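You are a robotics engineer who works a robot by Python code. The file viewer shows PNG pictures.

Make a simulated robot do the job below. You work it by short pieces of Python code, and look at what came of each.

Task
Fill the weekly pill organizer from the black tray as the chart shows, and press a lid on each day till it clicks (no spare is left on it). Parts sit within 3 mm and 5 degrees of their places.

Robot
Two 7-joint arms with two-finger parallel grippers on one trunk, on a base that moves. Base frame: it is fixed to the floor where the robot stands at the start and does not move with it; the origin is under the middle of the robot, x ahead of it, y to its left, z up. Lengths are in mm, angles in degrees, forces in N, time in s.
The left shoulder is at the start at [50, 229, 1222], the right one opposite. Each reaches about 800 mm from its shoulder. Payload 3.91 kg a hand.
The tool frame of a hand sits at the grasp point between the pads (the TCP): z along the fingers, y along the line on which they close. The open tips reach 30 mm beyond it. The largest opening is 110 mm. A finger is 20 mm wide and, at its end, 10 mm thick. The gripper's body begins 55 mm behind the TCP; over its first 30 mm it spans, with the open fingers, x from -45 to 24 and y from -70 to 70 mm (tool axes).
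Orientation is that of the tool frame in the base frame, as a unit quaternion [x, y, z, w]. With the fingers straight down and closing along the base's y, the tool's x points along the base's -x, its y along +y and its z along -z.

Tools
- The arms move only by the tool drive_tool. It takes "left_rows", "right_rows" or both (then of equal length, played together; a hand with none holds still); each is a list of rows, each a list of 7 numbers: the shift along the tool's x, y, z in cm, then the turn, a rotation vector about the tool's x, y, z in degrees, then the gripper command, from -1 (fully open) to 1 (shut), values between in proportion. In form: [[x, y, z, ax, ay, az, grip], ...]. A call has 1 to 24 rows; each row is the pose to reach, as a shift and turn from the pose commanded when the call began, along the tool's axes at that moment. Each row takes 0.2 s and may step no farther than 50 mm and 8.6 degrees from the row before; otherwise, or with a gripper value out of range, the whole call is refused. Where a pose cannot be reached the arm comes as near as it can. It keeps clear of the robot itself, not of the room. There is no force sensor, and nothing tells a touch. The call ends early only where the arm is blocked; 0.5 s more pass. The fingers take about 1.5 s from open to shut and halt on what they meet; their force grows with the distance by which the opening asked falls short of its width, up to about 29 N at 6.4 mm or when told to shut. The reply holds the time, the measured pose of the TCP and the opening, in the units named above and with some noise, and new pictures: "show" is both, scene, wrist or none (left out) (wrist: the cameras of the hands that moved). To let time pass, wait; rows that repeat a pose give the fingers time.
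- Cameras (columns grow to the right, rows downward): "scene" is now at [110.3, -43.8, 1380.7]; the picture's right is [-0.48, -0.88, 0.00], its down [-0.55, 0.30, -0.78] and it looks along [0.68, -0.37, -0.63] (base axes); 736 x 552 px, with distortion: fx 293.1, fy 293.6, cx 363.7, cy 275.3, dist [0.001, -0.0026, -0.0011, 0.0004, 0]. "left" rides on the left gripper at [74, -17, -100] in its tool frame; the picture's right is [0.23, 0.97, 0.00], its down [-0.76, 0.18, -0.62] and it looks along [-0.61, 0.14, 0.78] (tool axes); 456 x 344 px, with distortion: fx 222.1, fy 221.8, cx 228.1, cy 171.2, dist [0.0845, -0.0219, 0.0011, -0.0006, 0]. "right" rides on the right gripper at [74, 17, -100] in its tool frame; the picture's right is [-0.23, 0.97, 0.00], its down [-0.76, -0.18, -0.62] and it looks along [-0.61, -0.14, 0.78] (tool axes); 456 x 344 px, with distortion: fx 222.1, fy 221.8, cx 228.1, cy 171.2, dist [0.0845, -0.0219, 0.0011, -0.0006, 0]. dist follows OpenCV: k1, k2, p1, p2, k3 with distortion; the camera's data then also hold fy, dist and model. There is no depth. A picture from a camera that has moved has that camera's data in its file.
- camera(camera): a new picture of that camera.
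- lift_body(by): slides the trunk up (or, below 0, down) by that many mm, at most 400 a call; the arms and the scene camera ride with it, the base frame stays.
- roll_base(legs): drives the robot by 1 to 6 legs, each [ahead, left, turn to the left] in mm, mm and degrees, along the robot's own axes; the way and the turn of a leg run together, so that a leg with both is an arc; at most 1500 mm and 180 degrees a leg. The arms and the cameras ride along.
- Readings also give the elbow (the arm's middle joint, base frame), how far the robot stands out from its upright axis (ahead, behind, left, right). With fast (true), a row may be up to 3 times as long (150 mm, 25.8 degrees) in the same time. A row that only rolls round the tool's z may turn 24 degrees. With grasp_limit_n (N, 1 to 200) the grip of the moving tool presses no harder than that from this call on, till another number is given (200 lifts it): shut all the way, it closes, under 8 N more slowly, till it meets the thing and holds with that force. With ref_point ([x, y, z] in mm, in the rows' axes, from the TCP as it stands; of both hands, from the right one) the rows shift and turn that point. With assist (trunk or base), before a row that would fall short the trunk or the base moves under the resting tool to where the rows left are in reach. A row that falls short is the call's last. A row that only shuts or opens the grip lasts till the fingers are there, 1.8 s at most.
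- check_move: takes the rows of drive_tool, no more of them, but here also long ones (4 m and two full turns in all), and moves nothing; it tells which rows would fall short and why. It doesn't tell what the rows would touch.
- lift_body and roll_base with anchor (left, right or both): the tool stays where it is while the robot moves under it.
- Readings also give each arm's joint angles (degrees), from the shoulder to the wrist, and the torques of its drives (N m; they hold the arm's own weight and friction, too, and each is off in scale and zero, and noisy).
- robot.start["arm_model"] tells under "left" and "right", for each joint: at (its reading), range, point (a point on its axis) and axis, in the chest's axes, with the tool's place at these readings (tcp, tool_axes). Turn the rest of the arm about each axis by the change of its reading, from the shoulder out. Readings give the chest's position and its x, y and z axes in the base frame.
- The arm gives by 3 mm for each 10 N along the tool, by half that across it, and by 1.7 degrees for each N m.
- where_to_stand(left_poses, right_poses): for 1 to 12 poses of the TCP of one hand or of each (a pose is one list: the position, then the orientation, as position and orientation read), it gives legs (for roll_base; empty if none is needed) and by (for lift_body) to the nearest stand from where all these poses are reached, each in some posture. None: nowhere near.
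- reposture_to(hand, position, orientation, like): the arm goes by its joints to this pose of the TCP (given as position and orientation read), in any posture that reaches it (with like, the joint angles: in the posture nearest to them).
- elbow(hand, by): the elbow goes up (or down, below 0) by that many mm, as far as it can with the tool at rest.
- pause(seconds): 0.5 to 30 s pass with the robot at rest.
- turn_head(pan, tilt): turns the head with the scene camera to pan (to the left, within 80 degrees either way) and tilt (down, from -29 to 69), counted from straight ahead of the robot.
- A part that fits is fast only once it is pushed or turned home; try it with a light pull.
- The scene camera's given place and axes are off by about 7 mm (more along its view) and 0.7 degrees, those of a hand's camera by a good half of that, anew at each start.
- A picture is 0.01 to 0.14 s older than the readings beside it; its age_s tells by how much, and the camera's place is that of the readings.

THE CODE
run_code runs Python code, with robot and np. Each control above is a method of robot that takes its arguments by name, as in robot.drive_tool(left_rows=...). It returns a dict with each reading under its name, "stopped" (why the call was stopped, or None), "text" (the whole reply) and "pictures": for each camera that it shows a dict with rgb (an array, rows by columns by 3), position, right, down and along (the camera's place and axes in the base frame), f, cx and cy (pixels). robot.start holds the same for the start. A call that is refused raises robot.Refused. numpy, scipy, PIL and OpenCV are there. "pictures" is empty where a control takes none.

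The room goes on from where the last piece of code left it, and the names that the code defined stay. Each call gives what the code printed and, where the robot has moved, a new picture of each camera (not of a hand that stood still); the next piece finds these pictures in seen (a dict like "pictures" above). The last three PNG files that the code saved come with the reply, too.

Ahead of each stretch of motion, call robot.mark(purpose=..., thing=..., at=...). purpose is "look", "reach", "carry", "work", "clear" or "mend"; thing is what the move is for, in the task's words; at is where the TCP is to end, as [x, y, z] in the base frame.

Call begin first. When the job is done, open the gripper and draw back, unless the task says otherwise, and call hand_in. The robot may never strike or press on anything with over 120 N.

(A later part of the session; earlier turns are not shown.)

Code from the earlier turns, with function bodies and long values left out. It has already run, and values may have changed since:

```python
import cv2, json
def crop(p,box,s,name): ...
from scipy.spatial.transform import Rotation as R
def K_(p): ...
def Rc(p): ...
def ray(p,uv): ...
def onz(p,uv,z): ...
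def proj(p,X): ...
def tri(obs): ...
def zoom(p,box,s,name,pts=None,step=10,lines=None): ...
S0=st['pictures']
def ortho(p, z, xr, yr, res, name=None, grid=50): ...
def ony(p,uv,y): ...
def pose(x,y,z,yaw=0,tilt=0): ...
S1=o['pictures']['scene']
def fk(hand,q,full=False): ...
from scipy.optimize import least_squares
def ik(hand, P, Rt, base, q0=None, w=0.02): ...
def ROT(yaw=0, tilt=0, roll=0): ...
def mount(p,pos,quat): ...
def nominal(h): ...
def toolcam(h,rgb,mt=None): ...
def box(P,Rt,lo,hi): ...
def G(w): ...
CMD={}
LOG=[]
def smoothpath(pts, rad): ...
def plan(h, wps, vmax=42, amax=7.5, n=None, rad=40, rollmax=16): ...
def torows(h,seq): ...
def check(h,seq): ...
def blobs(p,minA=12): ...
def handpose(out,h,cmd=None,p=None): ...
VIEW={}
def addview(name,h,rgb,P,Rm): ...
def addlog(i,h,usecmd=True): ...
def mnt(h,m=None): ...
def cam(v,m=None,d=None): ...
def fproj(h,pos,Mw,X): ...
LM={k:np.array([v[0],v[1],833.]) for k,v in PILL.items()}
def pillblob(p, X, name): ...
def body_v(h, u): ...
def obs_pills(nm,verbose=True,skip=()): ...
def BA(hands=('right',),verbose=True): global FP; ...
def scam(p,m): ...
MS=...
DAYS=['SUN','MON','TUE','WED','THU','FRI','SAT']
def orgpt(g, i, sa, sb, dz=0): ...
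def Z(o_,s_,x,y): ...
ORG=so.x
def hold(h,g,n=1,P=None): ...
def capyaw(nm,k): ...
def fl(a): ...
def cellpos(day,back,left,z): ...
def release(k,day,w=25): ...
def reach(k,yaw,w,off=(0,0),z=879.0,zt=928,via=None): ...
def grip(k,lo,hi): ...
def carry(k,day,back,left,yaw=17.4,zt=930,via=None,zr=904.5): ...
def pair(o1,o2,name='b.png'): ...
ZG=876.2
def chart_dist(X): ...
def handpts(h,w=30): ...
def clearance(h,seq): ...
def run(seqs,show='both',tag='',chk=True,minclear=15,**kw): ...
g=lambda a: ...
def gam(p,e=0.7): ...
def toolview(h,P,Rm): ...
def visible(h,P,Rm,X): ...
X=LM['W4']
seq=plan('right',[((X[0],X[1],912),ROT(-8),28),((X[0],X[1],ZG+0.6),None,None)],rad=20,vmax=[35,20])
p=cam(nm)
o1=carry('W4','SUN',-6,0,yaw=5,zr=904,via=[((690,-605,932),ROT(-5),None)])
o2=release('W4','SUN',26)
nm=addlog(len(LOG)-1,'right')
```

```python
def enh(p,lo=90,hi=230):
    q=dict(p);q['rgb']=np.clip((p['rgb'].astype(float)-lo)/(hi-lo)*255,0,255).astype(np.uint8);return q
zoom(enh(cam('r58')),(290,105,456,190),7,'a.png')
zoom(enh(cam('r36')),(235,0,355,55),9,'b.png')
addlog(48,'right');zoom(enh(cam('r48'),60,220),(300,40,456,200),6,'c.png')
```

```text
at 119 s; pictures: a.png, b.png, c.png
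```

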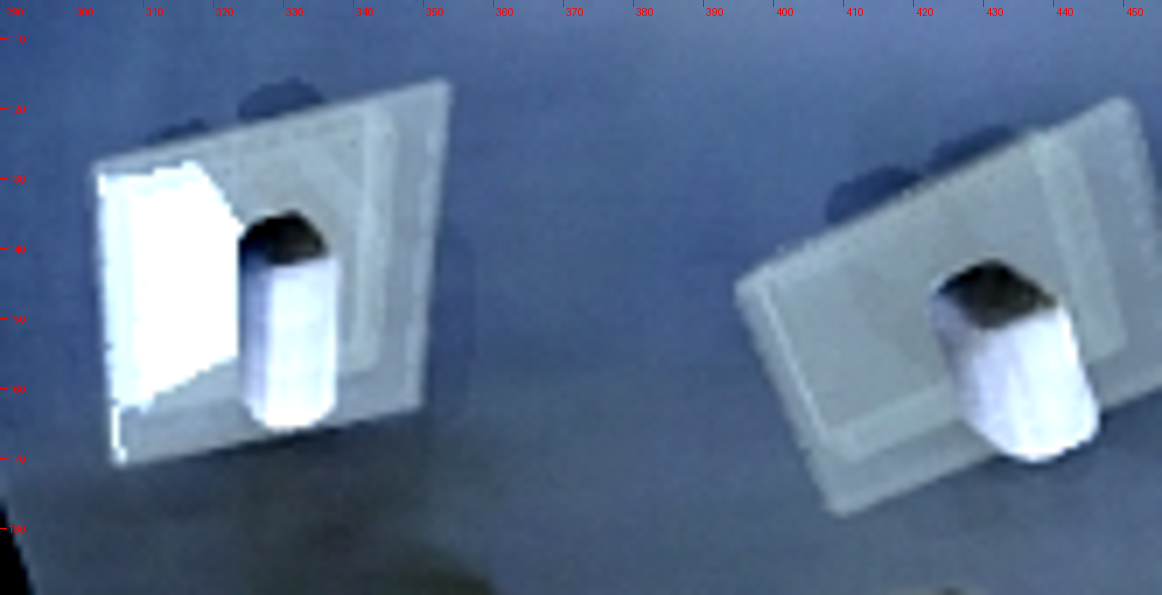

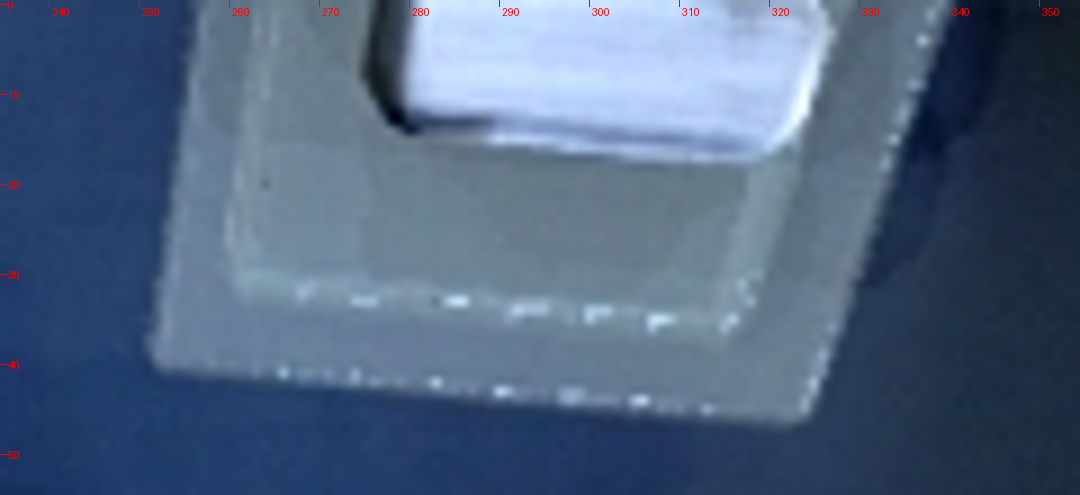

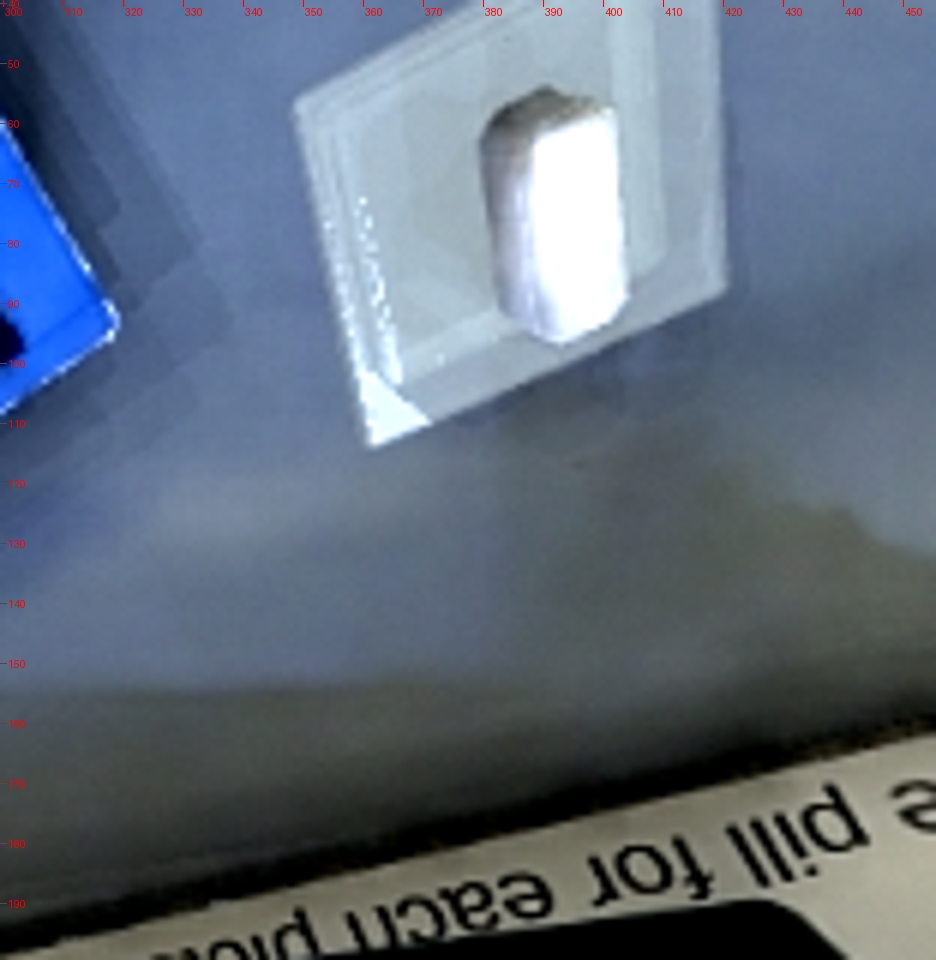

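```python
from scipy.ndimage import map_coordinates, gaussian_filter
def lidpt(l,a,b,z):
    u=np.array([np.cos(np.radians(l[2])),np.sin(np.radians(l[2])),0]);v=np.array([-u[1],u[0],0])
    return np.array([l[0],l[1],z])+u*a+v*b
c58,c48,c36=cam('r58'),cam('r48'),cam('r36')
A58=lambda x,y:Z((290,105),7,x,y);A48=lambda x,y:Z((300,40),6,x,y);A36=lambda x,y:Z((235,0),9,x,y)
ob=[(c58,-1,-1,A58(92,163)),(c58,-1,1,A58(451,78)),(c58,1,1,A58(423,407)),(c58,1,-1,A58(113,468)),(c48,-1,-1,A48(293,102)),(c48,1,-1,A48(370,449)),(c48,1,1,A48(728,291)),(c36,-1,-1,A36(150,368)),(c36,1,-1,A36(805,425))]
so=least_squares(lambda x:np.concatenate([proj(p,lidpt(x,a*x[4],b*x[5],x[3]))-uv for p,a,b,uv in ob]),[640,-175,3,848,21,18]);print('plate',np.round(so.x,1),np.round(so.fun,1)); N1=so.x
def loc(X): 
    d=X-[N1[0],N1[1],0]; return np.round(R.from_euler('z',-N1[2],degrees=True).apply(d),1)
for nm_,ob2 in dict(plug_bl=[(c58,A58(378,368)),(c48,A48(667,270))],plug_br=[(c36,A36(738,340)),(c48,A48(398,388))],h_top_fr=[(c58,A58(270,265)),(c48,A48(535,135)),(c36,A36(410,110))],h_top_br=[(c58,A58(280,430)),(c48,A48(560,343)),(c36,A36(790,135))],h_top_fl=[(c58,A58(332,260)),(c48,A48(612,115))],h_base_fl=[(c58,A58(290,212)),(c48,A48(545,90))],h_base_fr=[(c58,A58(240,240)),(c48,A48(483,135))]).items():
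    X,e=tri(ob2);print(nm_,loc(X),e)
def finger_mask(h,w,mt=None):
    m=np.zeros((344,456),np.uint8); t,M=mnt(h)
    for sy in(-1,1):
        X=np.array([[x,sy*(w/2+y),z] for x in(-11.5,11.5) for y,z in((-1,31.5),(12,31.5),(-1,5),(17,5),(-1,-50),(22,-50))])
        cv2.fillConvexPoly(m,cv2.convexHull(np.round(fproj(h,t,M,X)).astype(np.int32)),1)
    yy,xx=np.mgrid[:344,:456]; m[yy>body_v(h,xx)-3]=1
    return m
def edge_obs(p,segs,mask,chan,rng=3.5,step=2.5,minc=18):
    # segs: list of (A,B,inward vector); finds the bright->dark step going inward
    I=gaussian_filter(chan.astype(float),0.6); out=[]
    for si,(A,B,nin) in enumerate(segs):
        L=np.linalg.norm(B-A); ts=np.arange(3,L-2.9,step)/L; X=A+ts[:,None]*(B-A)
        if ((X-p['position'])@p['along']).min()<40: continue
        uv=proj(p,X); tn=proj(p,X+(B-A)/L*0.5)-uv; tn/=np.linalg.norm(tn,axis=1,keepdims=True); n=np.c_[-tn[:,1],tn[:,0]]
        n*=np.sign(((proj(p,X+nin*0.5)-uv)*n).sum(1))[:,None]
        ss=np.arange(-rng,rng+.01,.25)
        for t,u,nn in zip(ts,uv,n):
            S=u+ss[:,None]*nn
            if S[:,0].min()<1 or S[:,0].max()>454 or S[:,1].min()<1 or S[:,1].max()>342: continue
            if mask[np.round(S[:,1]).astype(int),np.round(S[:,0]).astype(int)].any(): continue
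            v=map_coordinates(I,[S[:,1],S[:,0]],order=1); g_=-np.gradient(v,.25); k=g_.argmax()
            if g_[k]<minc or k<2 or k>len(ss)-3: continue
            w_=np.clip(g_-0.5*g_[k],0,None)*(abs(ss-ss[k])<1.6)
            out.append((si,t,u+nn*(w_@ss/w_.sum()),nn))
    return out
def orgsegs(g,cells=range(7)):
    S=[]
    for i in cells:
        c=orgpt(g,i,0,0); C=[orgpt(g,i,a,b) for a,b in[(1,1),(1,-1),(-1,-1),(-1,1)]]
        for k in range(4):
            A,B=C[k],C[(k+1)%4]; n=c-(A+B)/2; S.append((A,B,n/np.linalg.norm(n)))
    return S
def fit_org(views,g0,free=(0,1,2,3,4,5,6),cells=range(7),verbose=True,pv=True):
    g0=np.array(g0,float); free=list(free)
    for it in range(2):
        E={}
        for nm,w in views:
            p=cam(nm); e=edge_obs(p,orgsegs(g0,cells),finger_mask(VIEW[nm]['h'],w),p['rgb'][...,2],minc=10,rng=4.5 if it==0 else 3)
            if len(e)>10: E[nm]=[np.array([q[k] for q in e]) for k in range(4)]
        def f(x,split=False):
            g=g0.copy();g[free]=x[:len(free)];S=orgsegs(g,cells);A=np.array([q[0] for q in S]);B=np.array([q[1] for q in S]);r=[];rr={}
            for j,(nm,(si,t,uv,n)) in enumerate(E.items()):
                d=x[len(free)+6*j:len(free)+6*j+6] if pv else np.zeros(6)
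                p=cam(nm,d=np.r_[VIEW[nm]['dP'],VIEW[nm]['dR']]+d)
                e=((fproj(VIEW[nm]['h'],p['position'],np.stack([p['right'],p['down'],p['along']],1),A[si]+t[:,None]*(B[si]-A[si]))-uv)*n).sum(1)
                r+=[e/0.8,d[:3]/0.5,d[3:]/0.1]; rr[nm]=(len(e),round(float(np.median(abs(e))),2),np.round(d,2).tolist())
            return rr if split else np.concatenate(r)
        so=least_squares(f,np.r_[g0[free],np.zeros(6*len(E) if pv else 0)],loss='soft_l1',x_scale='jac',max_nfev=20)
        rr=f(so.x,True); g0[free]=so.x[:len(free)]
    if verbose:
        for k,v in rr.items(): print(k,v)
    return g0
views=[(f'r{i}',LOG[i]['out']['right_opening']) for i in(4,12,16,20,24,28,32,36,40,44,48,52,57)]
ORG2=fit_org(views,ORG);print(np.round(ORG,2),np.round(ORG2,2))
```

```text
plate [ 635.1 -184.     7.4  847.    21.7   17.8] [-0.7 -0.1 -0.4 -0.2 -0.8 -0.3 -0.9 -0.4  0.9  0.1  0.2  0.5  0.9  0.
 -0.1 -0.2 -0.1 -0.2]
plug_bl [ 20.5  15.9 840. ] [array([-0.3, -0.1]), array([0.5, 0. ])]
plug_br [ 16.  -13.6 845.8] [array([-0.3, -0.3]), array([-0.1,  0.3])]
h_top_fr [-10.6  -2.7 856.9] [array([-0.5, -0.2]), array([0.1, 1.5]), array([-1.1, -1.2])]
h_top_br [ 11.1  -2.4 858.4] [array([-1.2, -0. ]), array([ 1.4, -0. ]), array([-0.1, -0.6])]
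h_top_fl [-10.1   3.2 857.9] [array([-0.2, -0.1]), array([0.4, 0. ])]
h_base_fl [-11.4   2.  849.5] [array([-0.2, -0.1]), array([0.3, 0. ])]
h_base_fr [-11.1  -4.2 851.8] [array([-0.6, -0.3]), array([1., 0.])]
r4 (204, 0.13, [0.3, 0.27, -0.17, 0.22, -0.0, -0.01])
r12 (170, 0.11, [-0.06, -0.16, -0.1, 0.11, 0.02, -0.05])
r16 (205, 0.1, [0.53, -0.36, -0.43, -0.01, -0.02, 0.04])
r20 (245, 0.1, [0.16, -0.09, -0.62, 0.02, -0.02, 0.02])
r24 (75, 0.27, [-0.28, 0.32, 0.38, -0.02, -0.01, 0.03])
r28 (61, 0.17, [0.69, 0.46, 0.1, 0.01, -0.01, -0.03])
r32 (87, 0.18, [-0.44, -0.14, 0.3, -0.03, -0.0, 0.0])
r36 (16, 0.11, [0.63, 0.15, -0.12, 0.0, -0.01, 0.0])
r40 (88, 0.16, [-0.38, 0.13, -0.14, 0.01, 0.01, -0.02])
r44 (91, 0.19, [0.78, -0.4, -0.15, 0.0, -0.02, -0.03])
r48 (188, 0.12, [-0.28, 0.18, 0.5, 0.08, 0.02, -0.01])
r52 (111, 0.19, [-0.77, 0.12, 0.61, 0.0, 0.02, -0.0])
r57 (207, 0.1, [-0.63, -0.78, -0.02, 0.09, 0.0, -0.03])
[ 639.51 -366.16  871.71   17.43   37.93   17.96   14.91] [ 640.15 -366.14  872.04   17.67   37.93   18.15   15.09]
at 119 s; pictures: none, as the robot has not moved
```

```python
ORG=ORG2
zoom(cam('rP3'),(40,80,190,140),7,'a.png')
p=cam('r54'); print(p['position'])
def cyl(cx,cy,r,z0,z1):
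    a=np.radians(np.arange(0,361,15)); return [np.c_[cx+r*np.cos(a),cy+r*np.sin(a),np.full(len(a),z)] for z in(z0,z1)]
def fitcyl(p,base_pts,top_pts,x0):
    def f(x):
        return np.r_[np.linalg.norm(onz(p,np.array(base_pts,float),843)[:,:2]-x[:2],axis=1)-x[2],np.linalg.norm(onz(p,np.array(top_pts,float),x[3])[:,:2]-x[:2],axis=1)-x[2] if len(top_pts) else [x[3]-923]]
    so=least_squares(f,x0);return so.x
B8=lambda *L:[Z((330,20),8,x,y) for x,y in L]
BOT={}
BOT['red']=fitcyl(p,B8((355,226),(280,272),(225,350),(208,415),(222,448)),B8((800,354),(832,395),(780,510),(690,590),(625,612),(608,570),(650,465),(730,385)),[987,-357,22,923])
BOT['green']=fitcyl(p,B8((255,708),(200,735),(155,785),(138,830),(150,862)),B8((590,873),(608,905),(560,985),(500,1032),(455,1048),(443,1015),(480,945),(540,892)),[1097,-340,22,923])
BOT['blue']=fitcyl(p,B8((745,158),(690,178),(640,225),(610,275)),[],[1005,-255,22,923])
for k,v in BOT.items(): print(k,np.round(v,1))
s1=scam(S1,MS); print('purple base front',onz(s1,(309,40),843),onz(s1,(303,37),843),'lid L1',[np.round(onz(s1,u,848)) for u in[(309.5,47),(317,53.5),(315.5,43)]])
print('M',[np.round(onz(p,u,848),1) for u in B8((490,655),(432,785),(602,598),(590,645))])
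print('R2',[np.round(onz(p,Z((260,0),5,*u),848),1) for u in[(235,545),(276,597),(182,690),(138,648)]])
print('back edge',onz(p,(290,165),843),onz(p,(345,137.5),843),onz(p,(440,94),843))
zoom(p,(330,20,456,170),7,'b.png',lines=[proj(p,c) for v in BOT.values() for c in cyl(*v[:3],843,v[3])])
```

```text
[ 800.12053725 -691.5450691  1095.42481948]
red [ 986.2 -352.7   21.9  924.4]
green [1098.1 -335.1   22.2  924.8]
blue [1002.7 -250.2   18.4  923. ]
purple base front [1072.10694108 -116.0014437   843.        ] [1091.57112101 -101.6948008   843.        ] lid L1 [array([1028., -110.,  848.]), array([ 993., -125.,  848.]), array([1043., -130.,  848.])]
M [array([1090.3, -259.3,  848. ]), array([1128.5, -259. ,  848. ]), array([1088.4, -225.6,  848. ]), array([1103.2, -221. ,  848. ])]
R2 [array([1018.4, -466.3,  848. ]), array([1047.8, -445.3,  848. ]), array([1071.3, -481.4,  848. ]), array([1043.1, -501.5,  848. ])]
back edge [1145.47160296 -485.01192547  843.        ] [1140.87233773 -348.71178787  843.        ] [1144.93206524  -86.49269409  843.        ]
at 119 s; pictures: a.png, b.png
```

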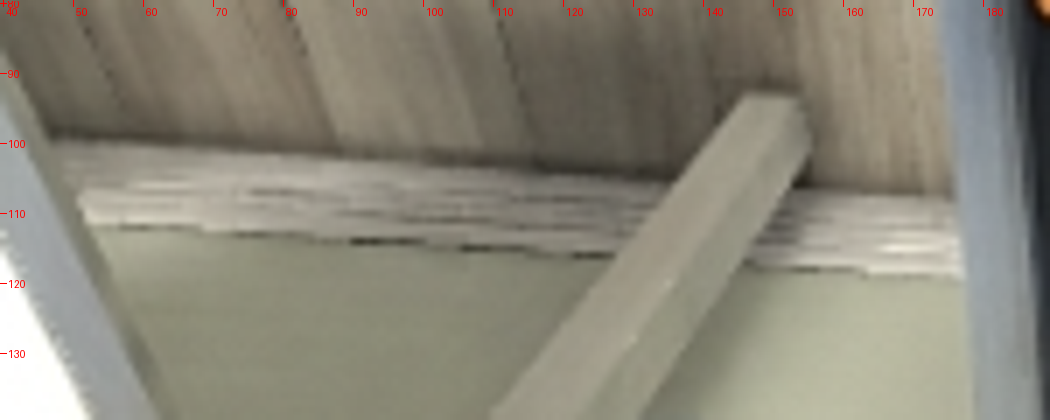

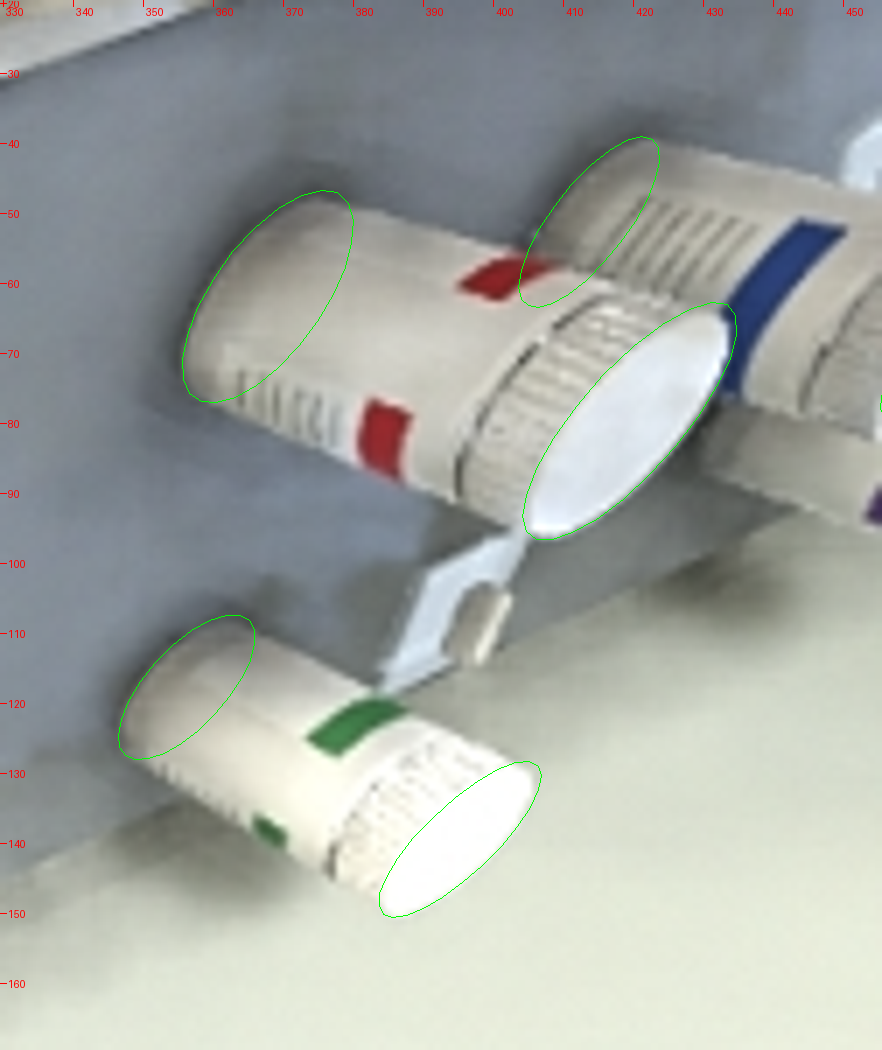

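```python
pc=cam('rP3')
print('skirting foot',[np.round(onz(pc,u,0)) for u in[(50,99.3),(110,103.3),(172,107.3)]])
def onx(p,uv,x):
    d=ray(p,uv);o_=p['position'];return o_+d*(x-o_[0])/d[0]
print('skirting top at x=1180',onx(pc,(110,115.3),1180))
sA=scam(LOG[0]['out']['pictures']['scene'],MS); s0=scam(S0['scene'],MS)
print('sill corner',tri([(sA,(464,53.5)),(s0,(381.5,76.5))]))
zoom(sA,(430,20,510,90),6,'a.png');zoom(s0,(345,40,425,110),6,'b.png')
BOT['blue']=np.array([1005,-247,22,925.]);BOT['purple']=np.array([1094,-120,22,925.])
# near lids
ortho(enh(cam('l0'),60,230),848,(580,860),(-240,20),0.3,'c.png',20)
```

```text
skirting foot [array([ 1139., -1629.,     0.]), array([ 1141., -1314.,     0.]), array([1144., -968.,    0.])]
skirting top at x=1180 [ 1180.         -1297.79873688    71.42327834]
sill corner (array([1213.55577001, -720.23453257, 1276.01051338]), [array([ 0. , -0.4]), array([0. , 0.2])])
at 119 s; pictures: a.png, b.png, c.png
```

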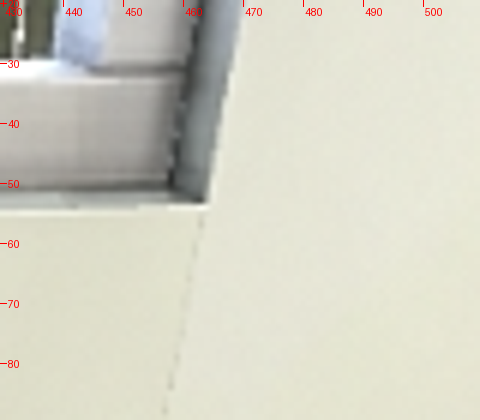

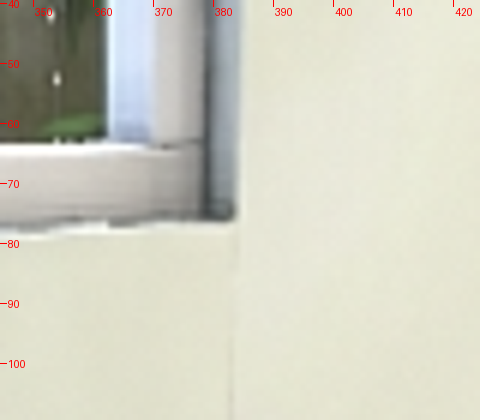

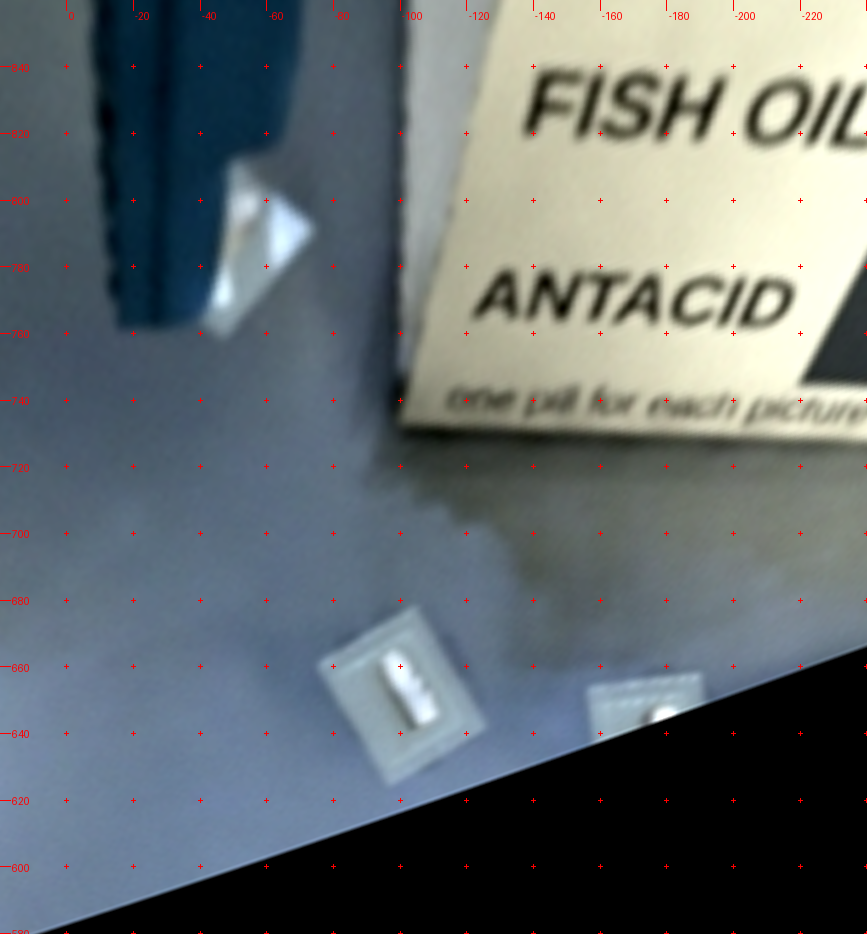

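```python
LIDA,LIDB,LIDZ=21.6,17.9,847.3
def lidlines(p,l,z=LIDZ):
    return [proj(p,np.array([lidpt(l,a*LIDA,b*LIDB,z) for a,b in[(1,1),(1,-1),(-1,-1),(-1,1),(1,1)]])),
            proj(p,np.array([lidpt(l,a*11,b*3.5,z+11) for a,b in[(1,1),(1,-1),(-1,-1),(-1,1),(1,1)]]))]
A58=lambda x,y:Z((290,105),7,x,y)
C=np.array([onz(cam('r58'),A58(*u),LIDZ) for u in[(734,288),(1128,93),(838,518)]]);print(C)
cen=(C[1]+C[2])/2; yaw=np.degrees(np.arctan2(*(C[2]-C[0])[1::-1])); LID={'N1':np.array([635.3,-184,7.4]),'N2':np.array([cen[0],cen[1],yaw])};print(LID)
l=LID['N1']; c=CMD['right']['P']
robot.mark(purpose="reach",thing="lid",at=fl([l[0],l[1],879]))
seq=plan('right',[((c[0]+3,c[1]+8,916),None,None),((l[0],l[1],914),ROT(l[2]),20),((l[0],l[1],879.3),None,None)],rad=[10,18],vmax=[20,35,18])
o=run({'right':seq},tag='at N1'); nm=addlog(len(LOG)-1,'right'); p=cam(nm)
zoom(enh(p,40,220),(165,80,295,200),8,'a.png',lines=lidlines(p,l))
print(o['right_joint torques'])
```

```text
[[ 641.89692593 -133.40643199  847.3       ]
 [ 622.98049067 -103.57887187  847.3       ]
 [ 678.87235246 -110.6774811   847.3       ]]
{'N1': array([ 635.3, -184. ,    7.4]), 'N2': array([ 650.92642157, -107.12817648,   31.57921806])}
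[59] at N1 right t=120.2 n=6 cmd [ 635.3 -184.   879.3] dP [ 0.2 -0.9  1.2] dR [-0.01  0.11  0.28] open 19.8 q [65.1, -2.6, -89.4, 80.0, -114.7, 87.5, -89.5] chest z 1221.3
[11.99, -3.05, 5.42, 2.47, 0.09, -0.06, -0.02]
at 120 s; pictures: scene, right, a.png
```

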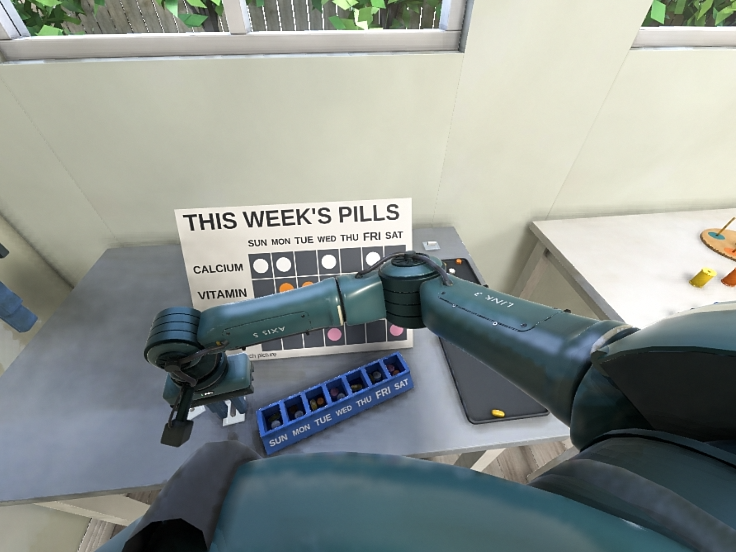

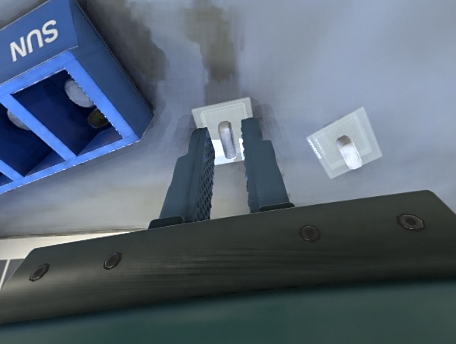

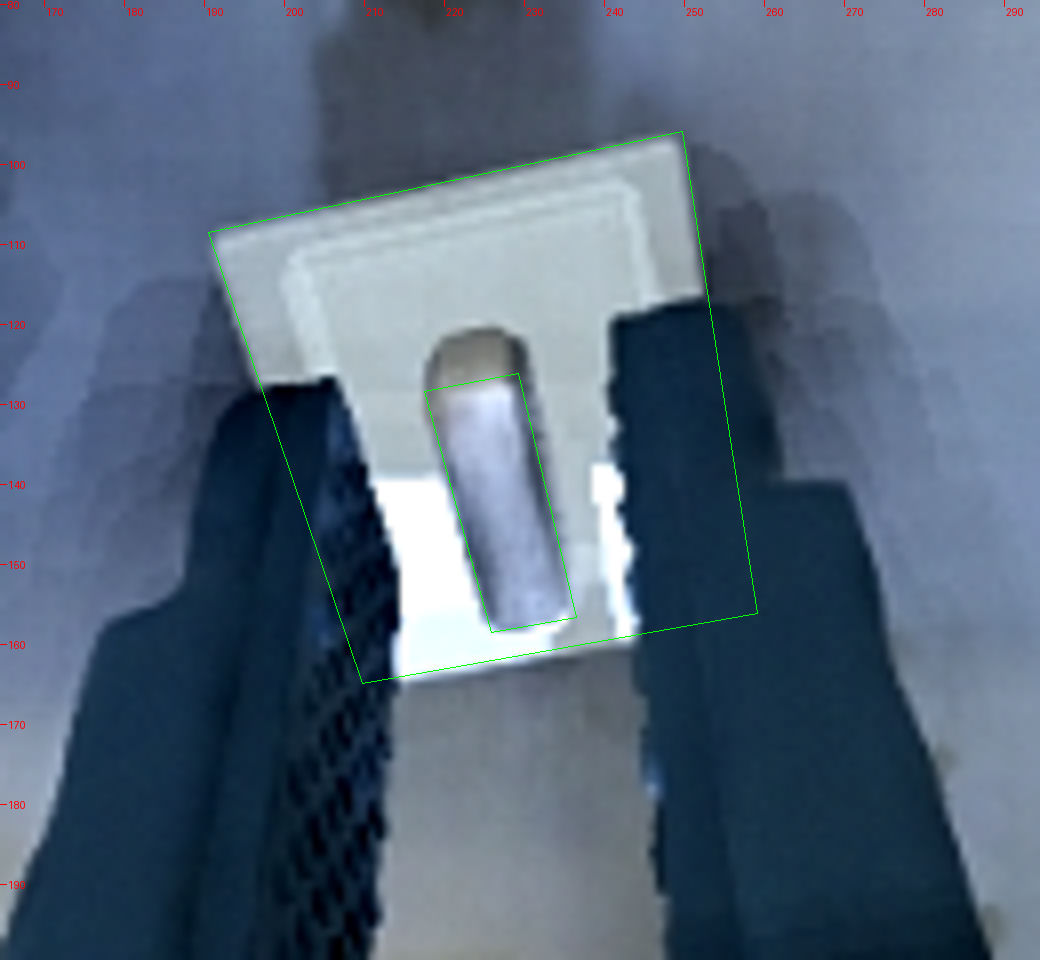

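```python
o=run({'right':hold('right',1.0)},tag='grip N1',grasp_limit_n=25,show='wrist'); og=o
assert 3<o['right_opening']<11
X=cellpos('WED',0,0,916); c=CMD['right']['P']
robot.mark(purpose="carry",thing="lid to WED",at=fl(cellpos('WED',0,0,906)))
seq=plan('right',[((c[0],c[1],928),None,None),((X[0],X[1],928),ROT(ORG[3]),None),(X,None,None)],rad=[18,12],vmax=[25,40,15])
o=run({'right':seq},tag='over WED'); nm=addlog(len(LOG)-1,'right'); p=cam(nm)
L=[proj(p,np.array([orgpt(ORG,i,a,b) for a,b in[(1,1),(1,-1),(-1,-1),(-1,1),(1,1)]])) for i in range(7)]
zoom(enh(p,20,220),(135,70,325,200),6,'a.png',lines=L)
zoom(enh(og['pictures']['right'],40,220),(165,80,295,200),6,'b.png')
print(o['right_joint torques'])
```

```text
[60] grip N1 right t=121.1 n=1 cmd [ 635.3 -184.   879.3] dP [ 0.2 -0.9  1.2] dR [-0.01  0.11  0.28] open 7.0 q [65.1, -2.6, -89.4, 80.0, -114.7, 87.5, -89.5] chest z 1221.2
[61] over WED right t=123.2 n=9 cmd [ 640.2 -366.1  916. ] dP [ 1.9  1.4 -0.1] dR [ 0.02 -0.11 -0.17] open 6.9 q [65.3, 31.7, -86.9, 117.8, -113.3, 90.9, -97.1] chest z 1222.4
[10.25, -0.14, 5.43, 2.4, 0.03, 0.01, 0.02]
at 123 s; pictures: scene, right, a.png, b.png
```

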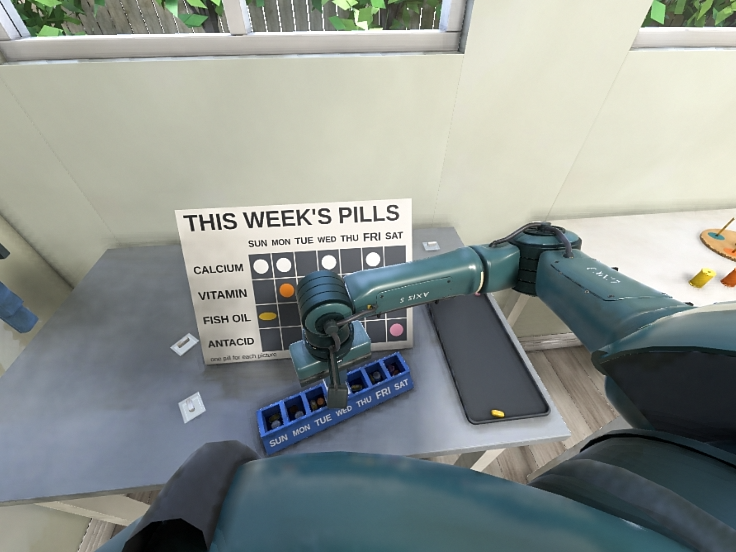

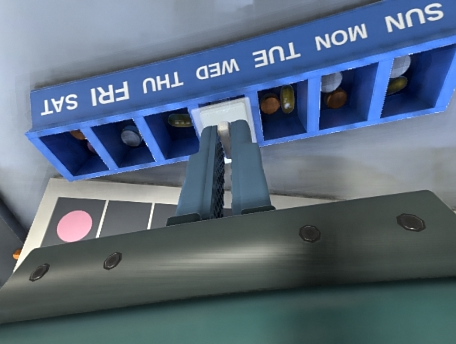

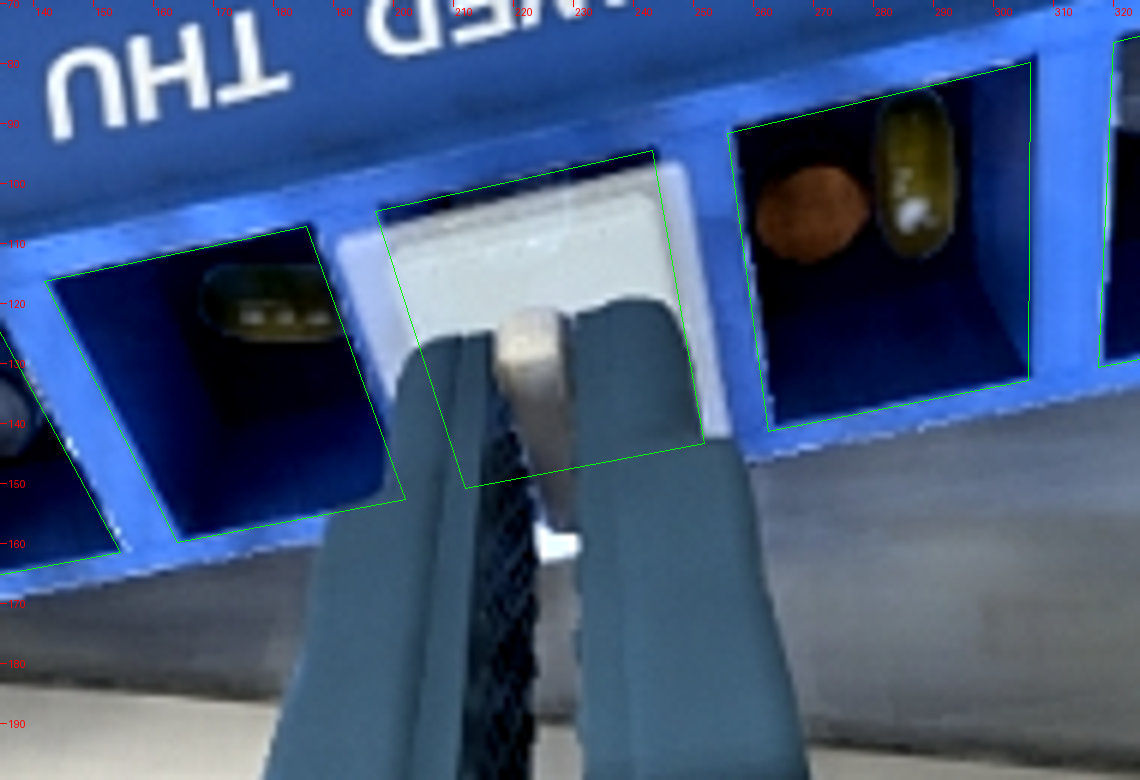

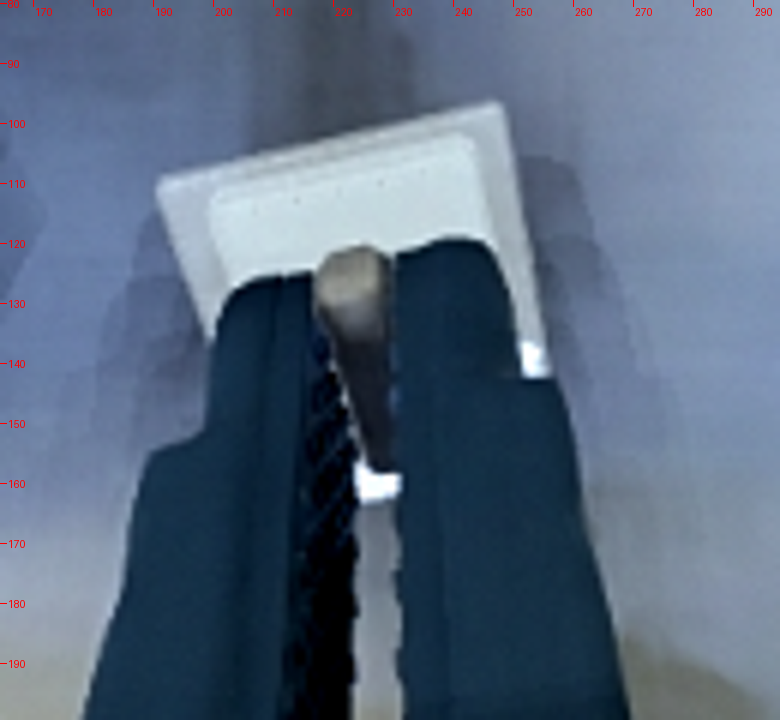

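```python
def fit_lid(nm,l0,z,w=None,chan=0,minc=4,rng=4,show=None,extra_mask=None,freez=False):
    v=VIEW[nm]; p=cam(nm); l=np.array([*l0[:3],z],float)
    mask=finger_mask(v['h'],w) if w is not None else np.zeros((344,456),np.uint8)
    if extra_mask is not None: mask=mask|extra_mask
    def segs(l):
        C=[lidpt(l,a*LIDA,b*LIDB,l[3]) for a,b in[(1,1),(1,-1),(-1,-1),(-1,1)]];c=np.mean(C,0)
        return [(C[k],C[(k+1)%4],((C[k]+C[(k+1)%4])/2-c)/np.linalg.norm((C[k]+C[(k+1)%4])/2-c)) for k in range(4)]
    img=np.minimum(p['rgb'][...,chan],215) if np.ndim(chan)==0 else chan
    for it in range(3):
        e=edge_obs(p,segs(l),mask,img,rng=rng if it==0 else 2.5,step=1.5,minc=minc)
        si,t,uv,n=[np.array([q[k] for q in e]) for k in range(4)]
        def f(x):
            S=segs(x);A=np.array([q[0] for q in S]);B=np.array([q[1] for q in S])
            return np.r_[((proj(p,A[si]+t[:,None]*(B[si]-A[si]))-uv)*n).sum(1),(x[3]-z)*(0.05 if freez else 100),(x[:3]-l0[:3])*0.02]
        so=least_squares(f,l,loss='soft_l1',f_scale=0.3);l=so.x
    if show:
        c=proj(p,[l[0],l[1],l[3]]).astype(int); zoom(enh(p,30,230),(c[0]-55,c[1]-50,c[0]+55,c[1]+50),7,show,lines=lidlines(p,l,l[3]),pts=uv[::3])
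    print('lid fit',nm,np.round(l,2),'n/edge',np.bincount(si,minlength=4),'res',np.round([np.median(so.fun[:-4][si==k]) if (si==k).any() else 0 for k in range(4)],2))
    return l
print('pre-grasp'); l59=fit_lid('r59',LID['N1'],LIDZ,20)
LID['N2']=fit_lid('r59',LID['N2'],LIDZ,20,show='b.png')[:3]
addlog(60,'right'); l60=fit_lid('r60',l59,LIDZ,7)
print('hand',VIEW['r60']['P'],VIEW['r61']['P'])
dz=VIEW['r60']['P'][2]-LIDZ
l61=fit_lid('r61',[*VIEW['r61']['P'][:2],ORG[3]],VIEW['r61']['P'][2]-dz,7,show='a.png')
g61=fit_org([('r61',7)],ORG,free=(0,1,2,3),cells=[0,1,2,4,5,6],pv=False);print(np.round(g61,2))
g61b=fit_org([('r61',7)],ORG,free=(0,1,3),cells=[0,1,2,4,5,6],pv=False);print(np.round(g61b,2))
print('cell-lid',np.round(orgpt(g61,3,0,0)-[l61[0],l61[1],l61[3]],2),round(g61[3]-l61[2],2))
```

```text
pre-grasp
lid fit r59 [ 635.55 -184.19    7.53  847.3 ] n/edge [10  4 20  5] res [-0.41  0.05 -0.08  0.04]
lid fit r59 [ 651.75 -107.57   31.27  847.3 ] n/edge [20 25 20 25] res [-0.43  0.88 -0.26  0.35]
lid fit r60 [ 635.54 -184.43    8.42  847.3 ] n/edge [ 0  5 20  6] res [0.   0.08 0.01 0.08]
hand [ 635.51512321 -184.44531828  879.59656303] [ 640.91883781 -365.6252703   915.56580478]
lid fit r61 [ 640.9  -365.62   18.33  883.27] n/edge [ 0  5 20  6] res [ 0.   -0.01 -0.03  0.03]
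r61 (255, 0.13, [0.0, 0.0, 0.0, 0.0, 0.0, 0.0])
[ 639.74 -365.69  871.75   17.75   37.93   18.15   15.09]
r61 (255, 0.2, [0.0, 0.0, 0.0, 0.0, 0.0, 0.0])
[ 639.62 -365.74  872.04   17.75   37.93   18.15   15.09]
cell-lid [ -1.15  -0.07 -11.52] -0.58
at 123 s; pictures: b.png, a.png
```

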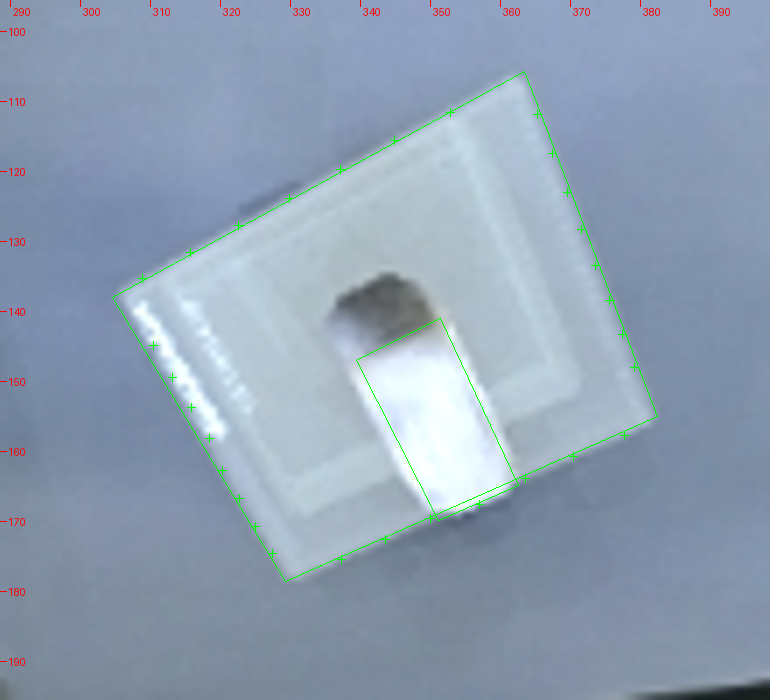

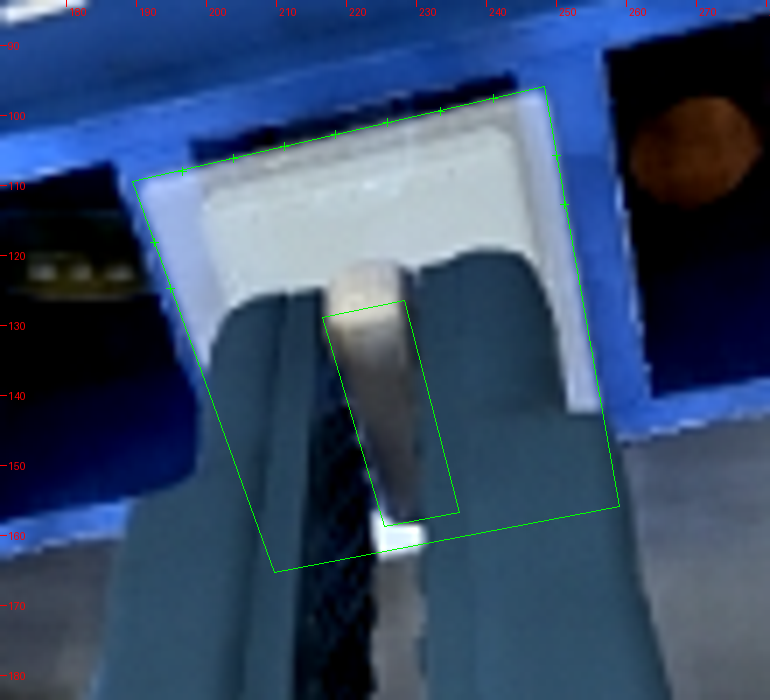

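```python
c=CMD['right']['P']; X=c+[-1.15,-0.07,0]; Rm=ROT(ORG[3]-0.5)
seq=plan('right',[((X[0],X[1],911),Rm,None),((X[0],X[1],904),None,None)],rad=2,vmax=6)
o=run({'right':seq},tag='set WED',show='wrist'); nm=addlog(len(LOG)-1,'right',usecmd=False); p=cam(nm)
print(o['right_joint torques'],VIEW[nm]['P'])
g=fit_org([(nm,7)],ORG,free=(0,1,2,3),cells=[0,1,2,4,5,6],pv=False);print(np.round(g,2))
l=fit_lid(nm,[*VIEW[nm]['P'][:2],ORG[3]],VIEW[nm]['P'][2]-dz,7,show='a.png')
print('cell-lid',np.round(orgpt(g,3,0,0)-[l[0],l[1],l[3]],2),round(g[3]-l[2],2))
```

```text
[62] set WED right t=124.2 n=4 cmd [ 639.  -366.2  904. ] dP [0.6 0.4 3.3] dR [-0.08 -0.24 -0.14] open 6.9 q [64.4, 31.6, -87.6, 117.4, -114.5, 90.1, -96.6] chest z 1222.0
[7.44, -0.05, 2.66, 0.96, -0.14, -0.36, 0.0] [ 639.43789373 -366.18995763  907.2799257 ]
r62 (243, 0.13, [0.0, 0.0, 0.0, 0.0, 0.0, 0.0])
[ 640.03 -365.83  871.8    17.76   37.93   18.15   15.09]
lid fit r62 [ 639.57 -366.14   17.62  874.98] n/edge [ 0  5 20  6] res [ 0.    0.13 -0.01  0.1 ]
cell-lid [ 0.46  0.31 -3.19] 0.15
at 124 s; pictures: scene, right, a.png
```

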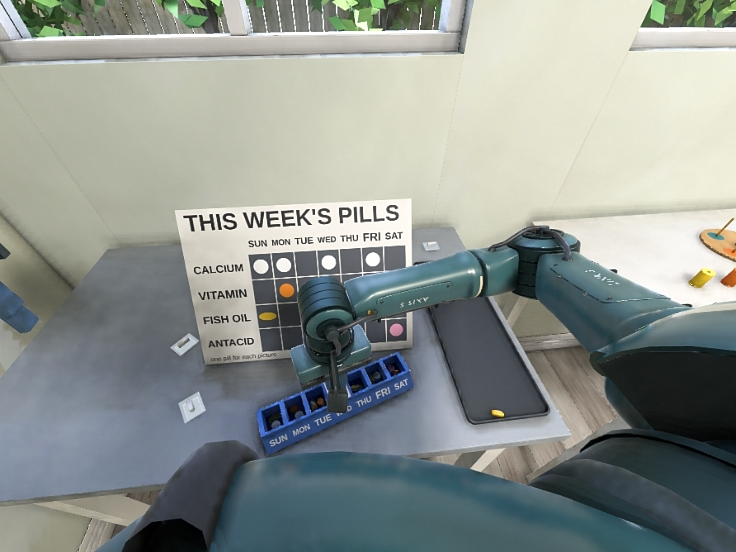

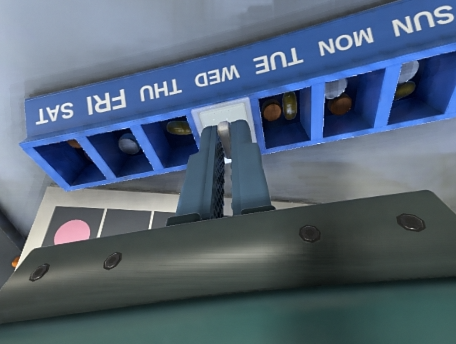

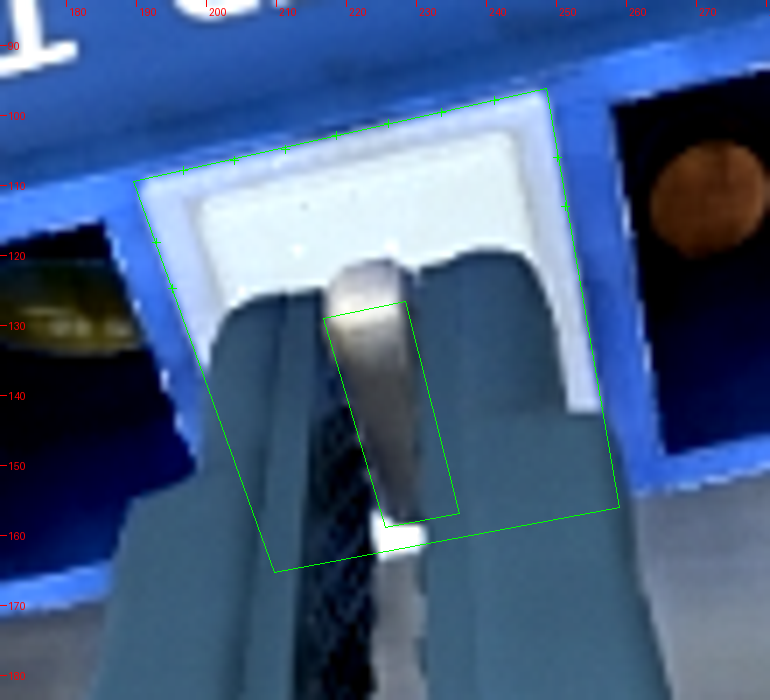

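```python
c=CMD['right']['P']
robot.mark(purpose="work",thing="press the lid on WED till it clicks",at=fl([c[0],c[1],905]))
X=c+[0.3,0.2,0]
o=run({'right':plan('right',[((X[0],X[1],898),None,None)],n=3)},tag='press WED',show='wrist'); nm=addlog(len(LOG)-1,'right',usecmd=False); p=cam(nm)
print(o['right_joint torques'],VIEW[nm]['P'])
g=fit_org([(nm,7)],ORG,free=(0,1,2,3),cells=[0,1,2,4,5,6],pv=False);print(np.round(g,2))
l=fit_lid(nm,[*VIEW[nm]['P'][:2],ORG[3]],VIEW[nm]['P'][2]-dz,7,show='a.png')
print('cell-lid',np.round(orgpt(g,3,0,0)-[l[0],l[1],l[3]],2),round(g[3]-l[2],2))
```

```text
[63] press WED right t=125.0 n=3 cmd [ 639.3 -366.   898. ] dP [-0.3 -0.1  7.8] dR [-0.1  -0.13 -0.14] open 6.9 q [64.4, 31.5, -87.7, 117.1, -114.6, 90.0, -96.8] chest z 1222.1
[4.2, 0.02, -0.13, -0.73, -0.56, -0.92, 0.02] [ 639.21731492 -366.12940711  905.87404551]
r63 (242, 0.14, [0.0, 0.0, 0.0, 0.0, 0.0, 0.0])
[ 639.78 -366.04  871.3    17.77   37.93   18.15   15.09]
lid fit r63 [ 639.32 -366.14   17.46  873.58] n/edge [ 0  5 20  6] res [ 0.    0.12 -0.01  0.09]
cell-lid [ 0.46  0.1  -2.28] 0.31
at 125 s; pictures: scene, a.png
```

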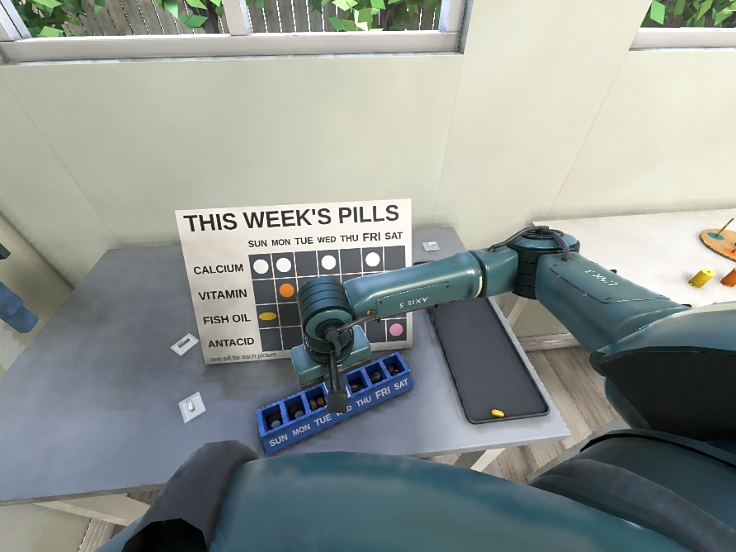

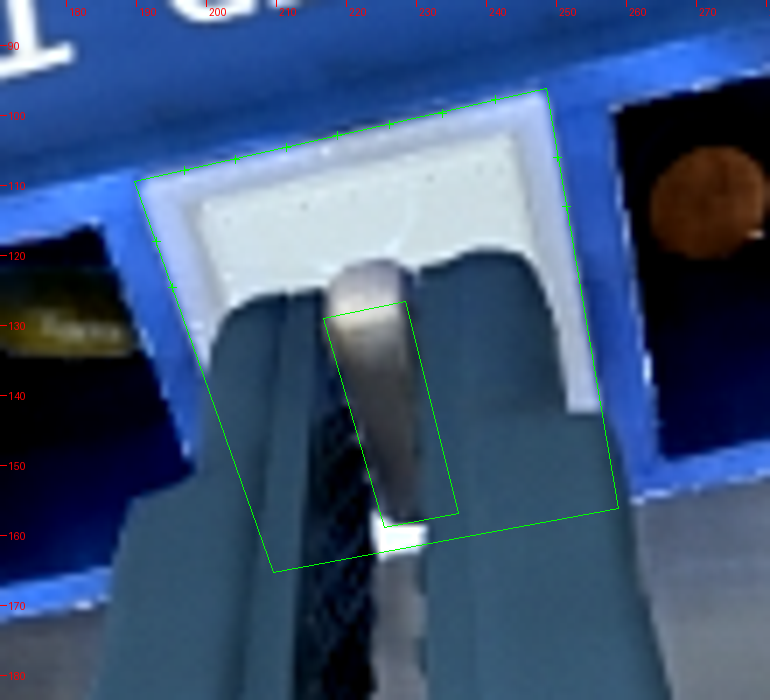

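```python
def gap(nm,day,dz,w=7,cells=None,show=None,tilt=None):
    i=DAYS.index(day); cells=cells if cells is not None else [k for k in range(7) if k!=i and DAYS[k] not in DONE]
    g=fit_org([(nm,w)],ORG,free=(0,1,2,3),cells=cells,pv=False)
    l=fit_lid(nm,[*VIEW[nm]['P'][:2],ORG[3]],VIEW[nm]['P'][2]-dz,w,show=show)
    d=orgpt(g,i,0,0)-[l[0],l[1],l[3]]; print('org',np.round(g[:4],2),'cell-lid',np.round(d,2),round(g[3]-l[2],2)); return d,g[3]-l[2],g
DONE=[]
c=CMD['right']['P']
robot.mark(purpose="work",thing="light pull on the WED lid",at=fl([c[0],c[1],908.5]))
o=run({'right':plan('right',[((c[0]+.3,c[1],908.8),None,None)],n=3)},tag='pull WED',show='wrist'); nm=addlog(len(LOG)-1,'right',usecmd=False)
print(o['right_joint torques'],VIEW[nm]['P'])
_=gap(nm,'WED',dz,show='a.png')
```

```text
[64] pull WED right t=126.0 n=3 cmd [ 639.6 -366.   908.8] dP [-0.2  0.5 -1.1] dR [ 0.    0.   -0.14] open 6.9 q [64.6, 31.6, -87.6, 117.5, -114.3, 90.3, -96.6] chest z 1221.6
[11.38, 0.45, 5.91, 2.88, -0.02, 0.01, 0.04] [ 639.23192095 -365.58287357  907.4090358 ]
r64 (242, 0.12, [0.0, 0.0, 0.0, 0.0, 0.0, 0.0])
lid fit r64 [ 639.3  -365.54   17.36  875.11] n/edge [ 0  5 20  6] res [0.   0.19 0.   0.11]
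org [ 639.69 -365.42  872.81   17.67] cell-lid [ 0.4   0.13 -2.3 ] 0.31
at 126 s; pictures: scene, a.png
```

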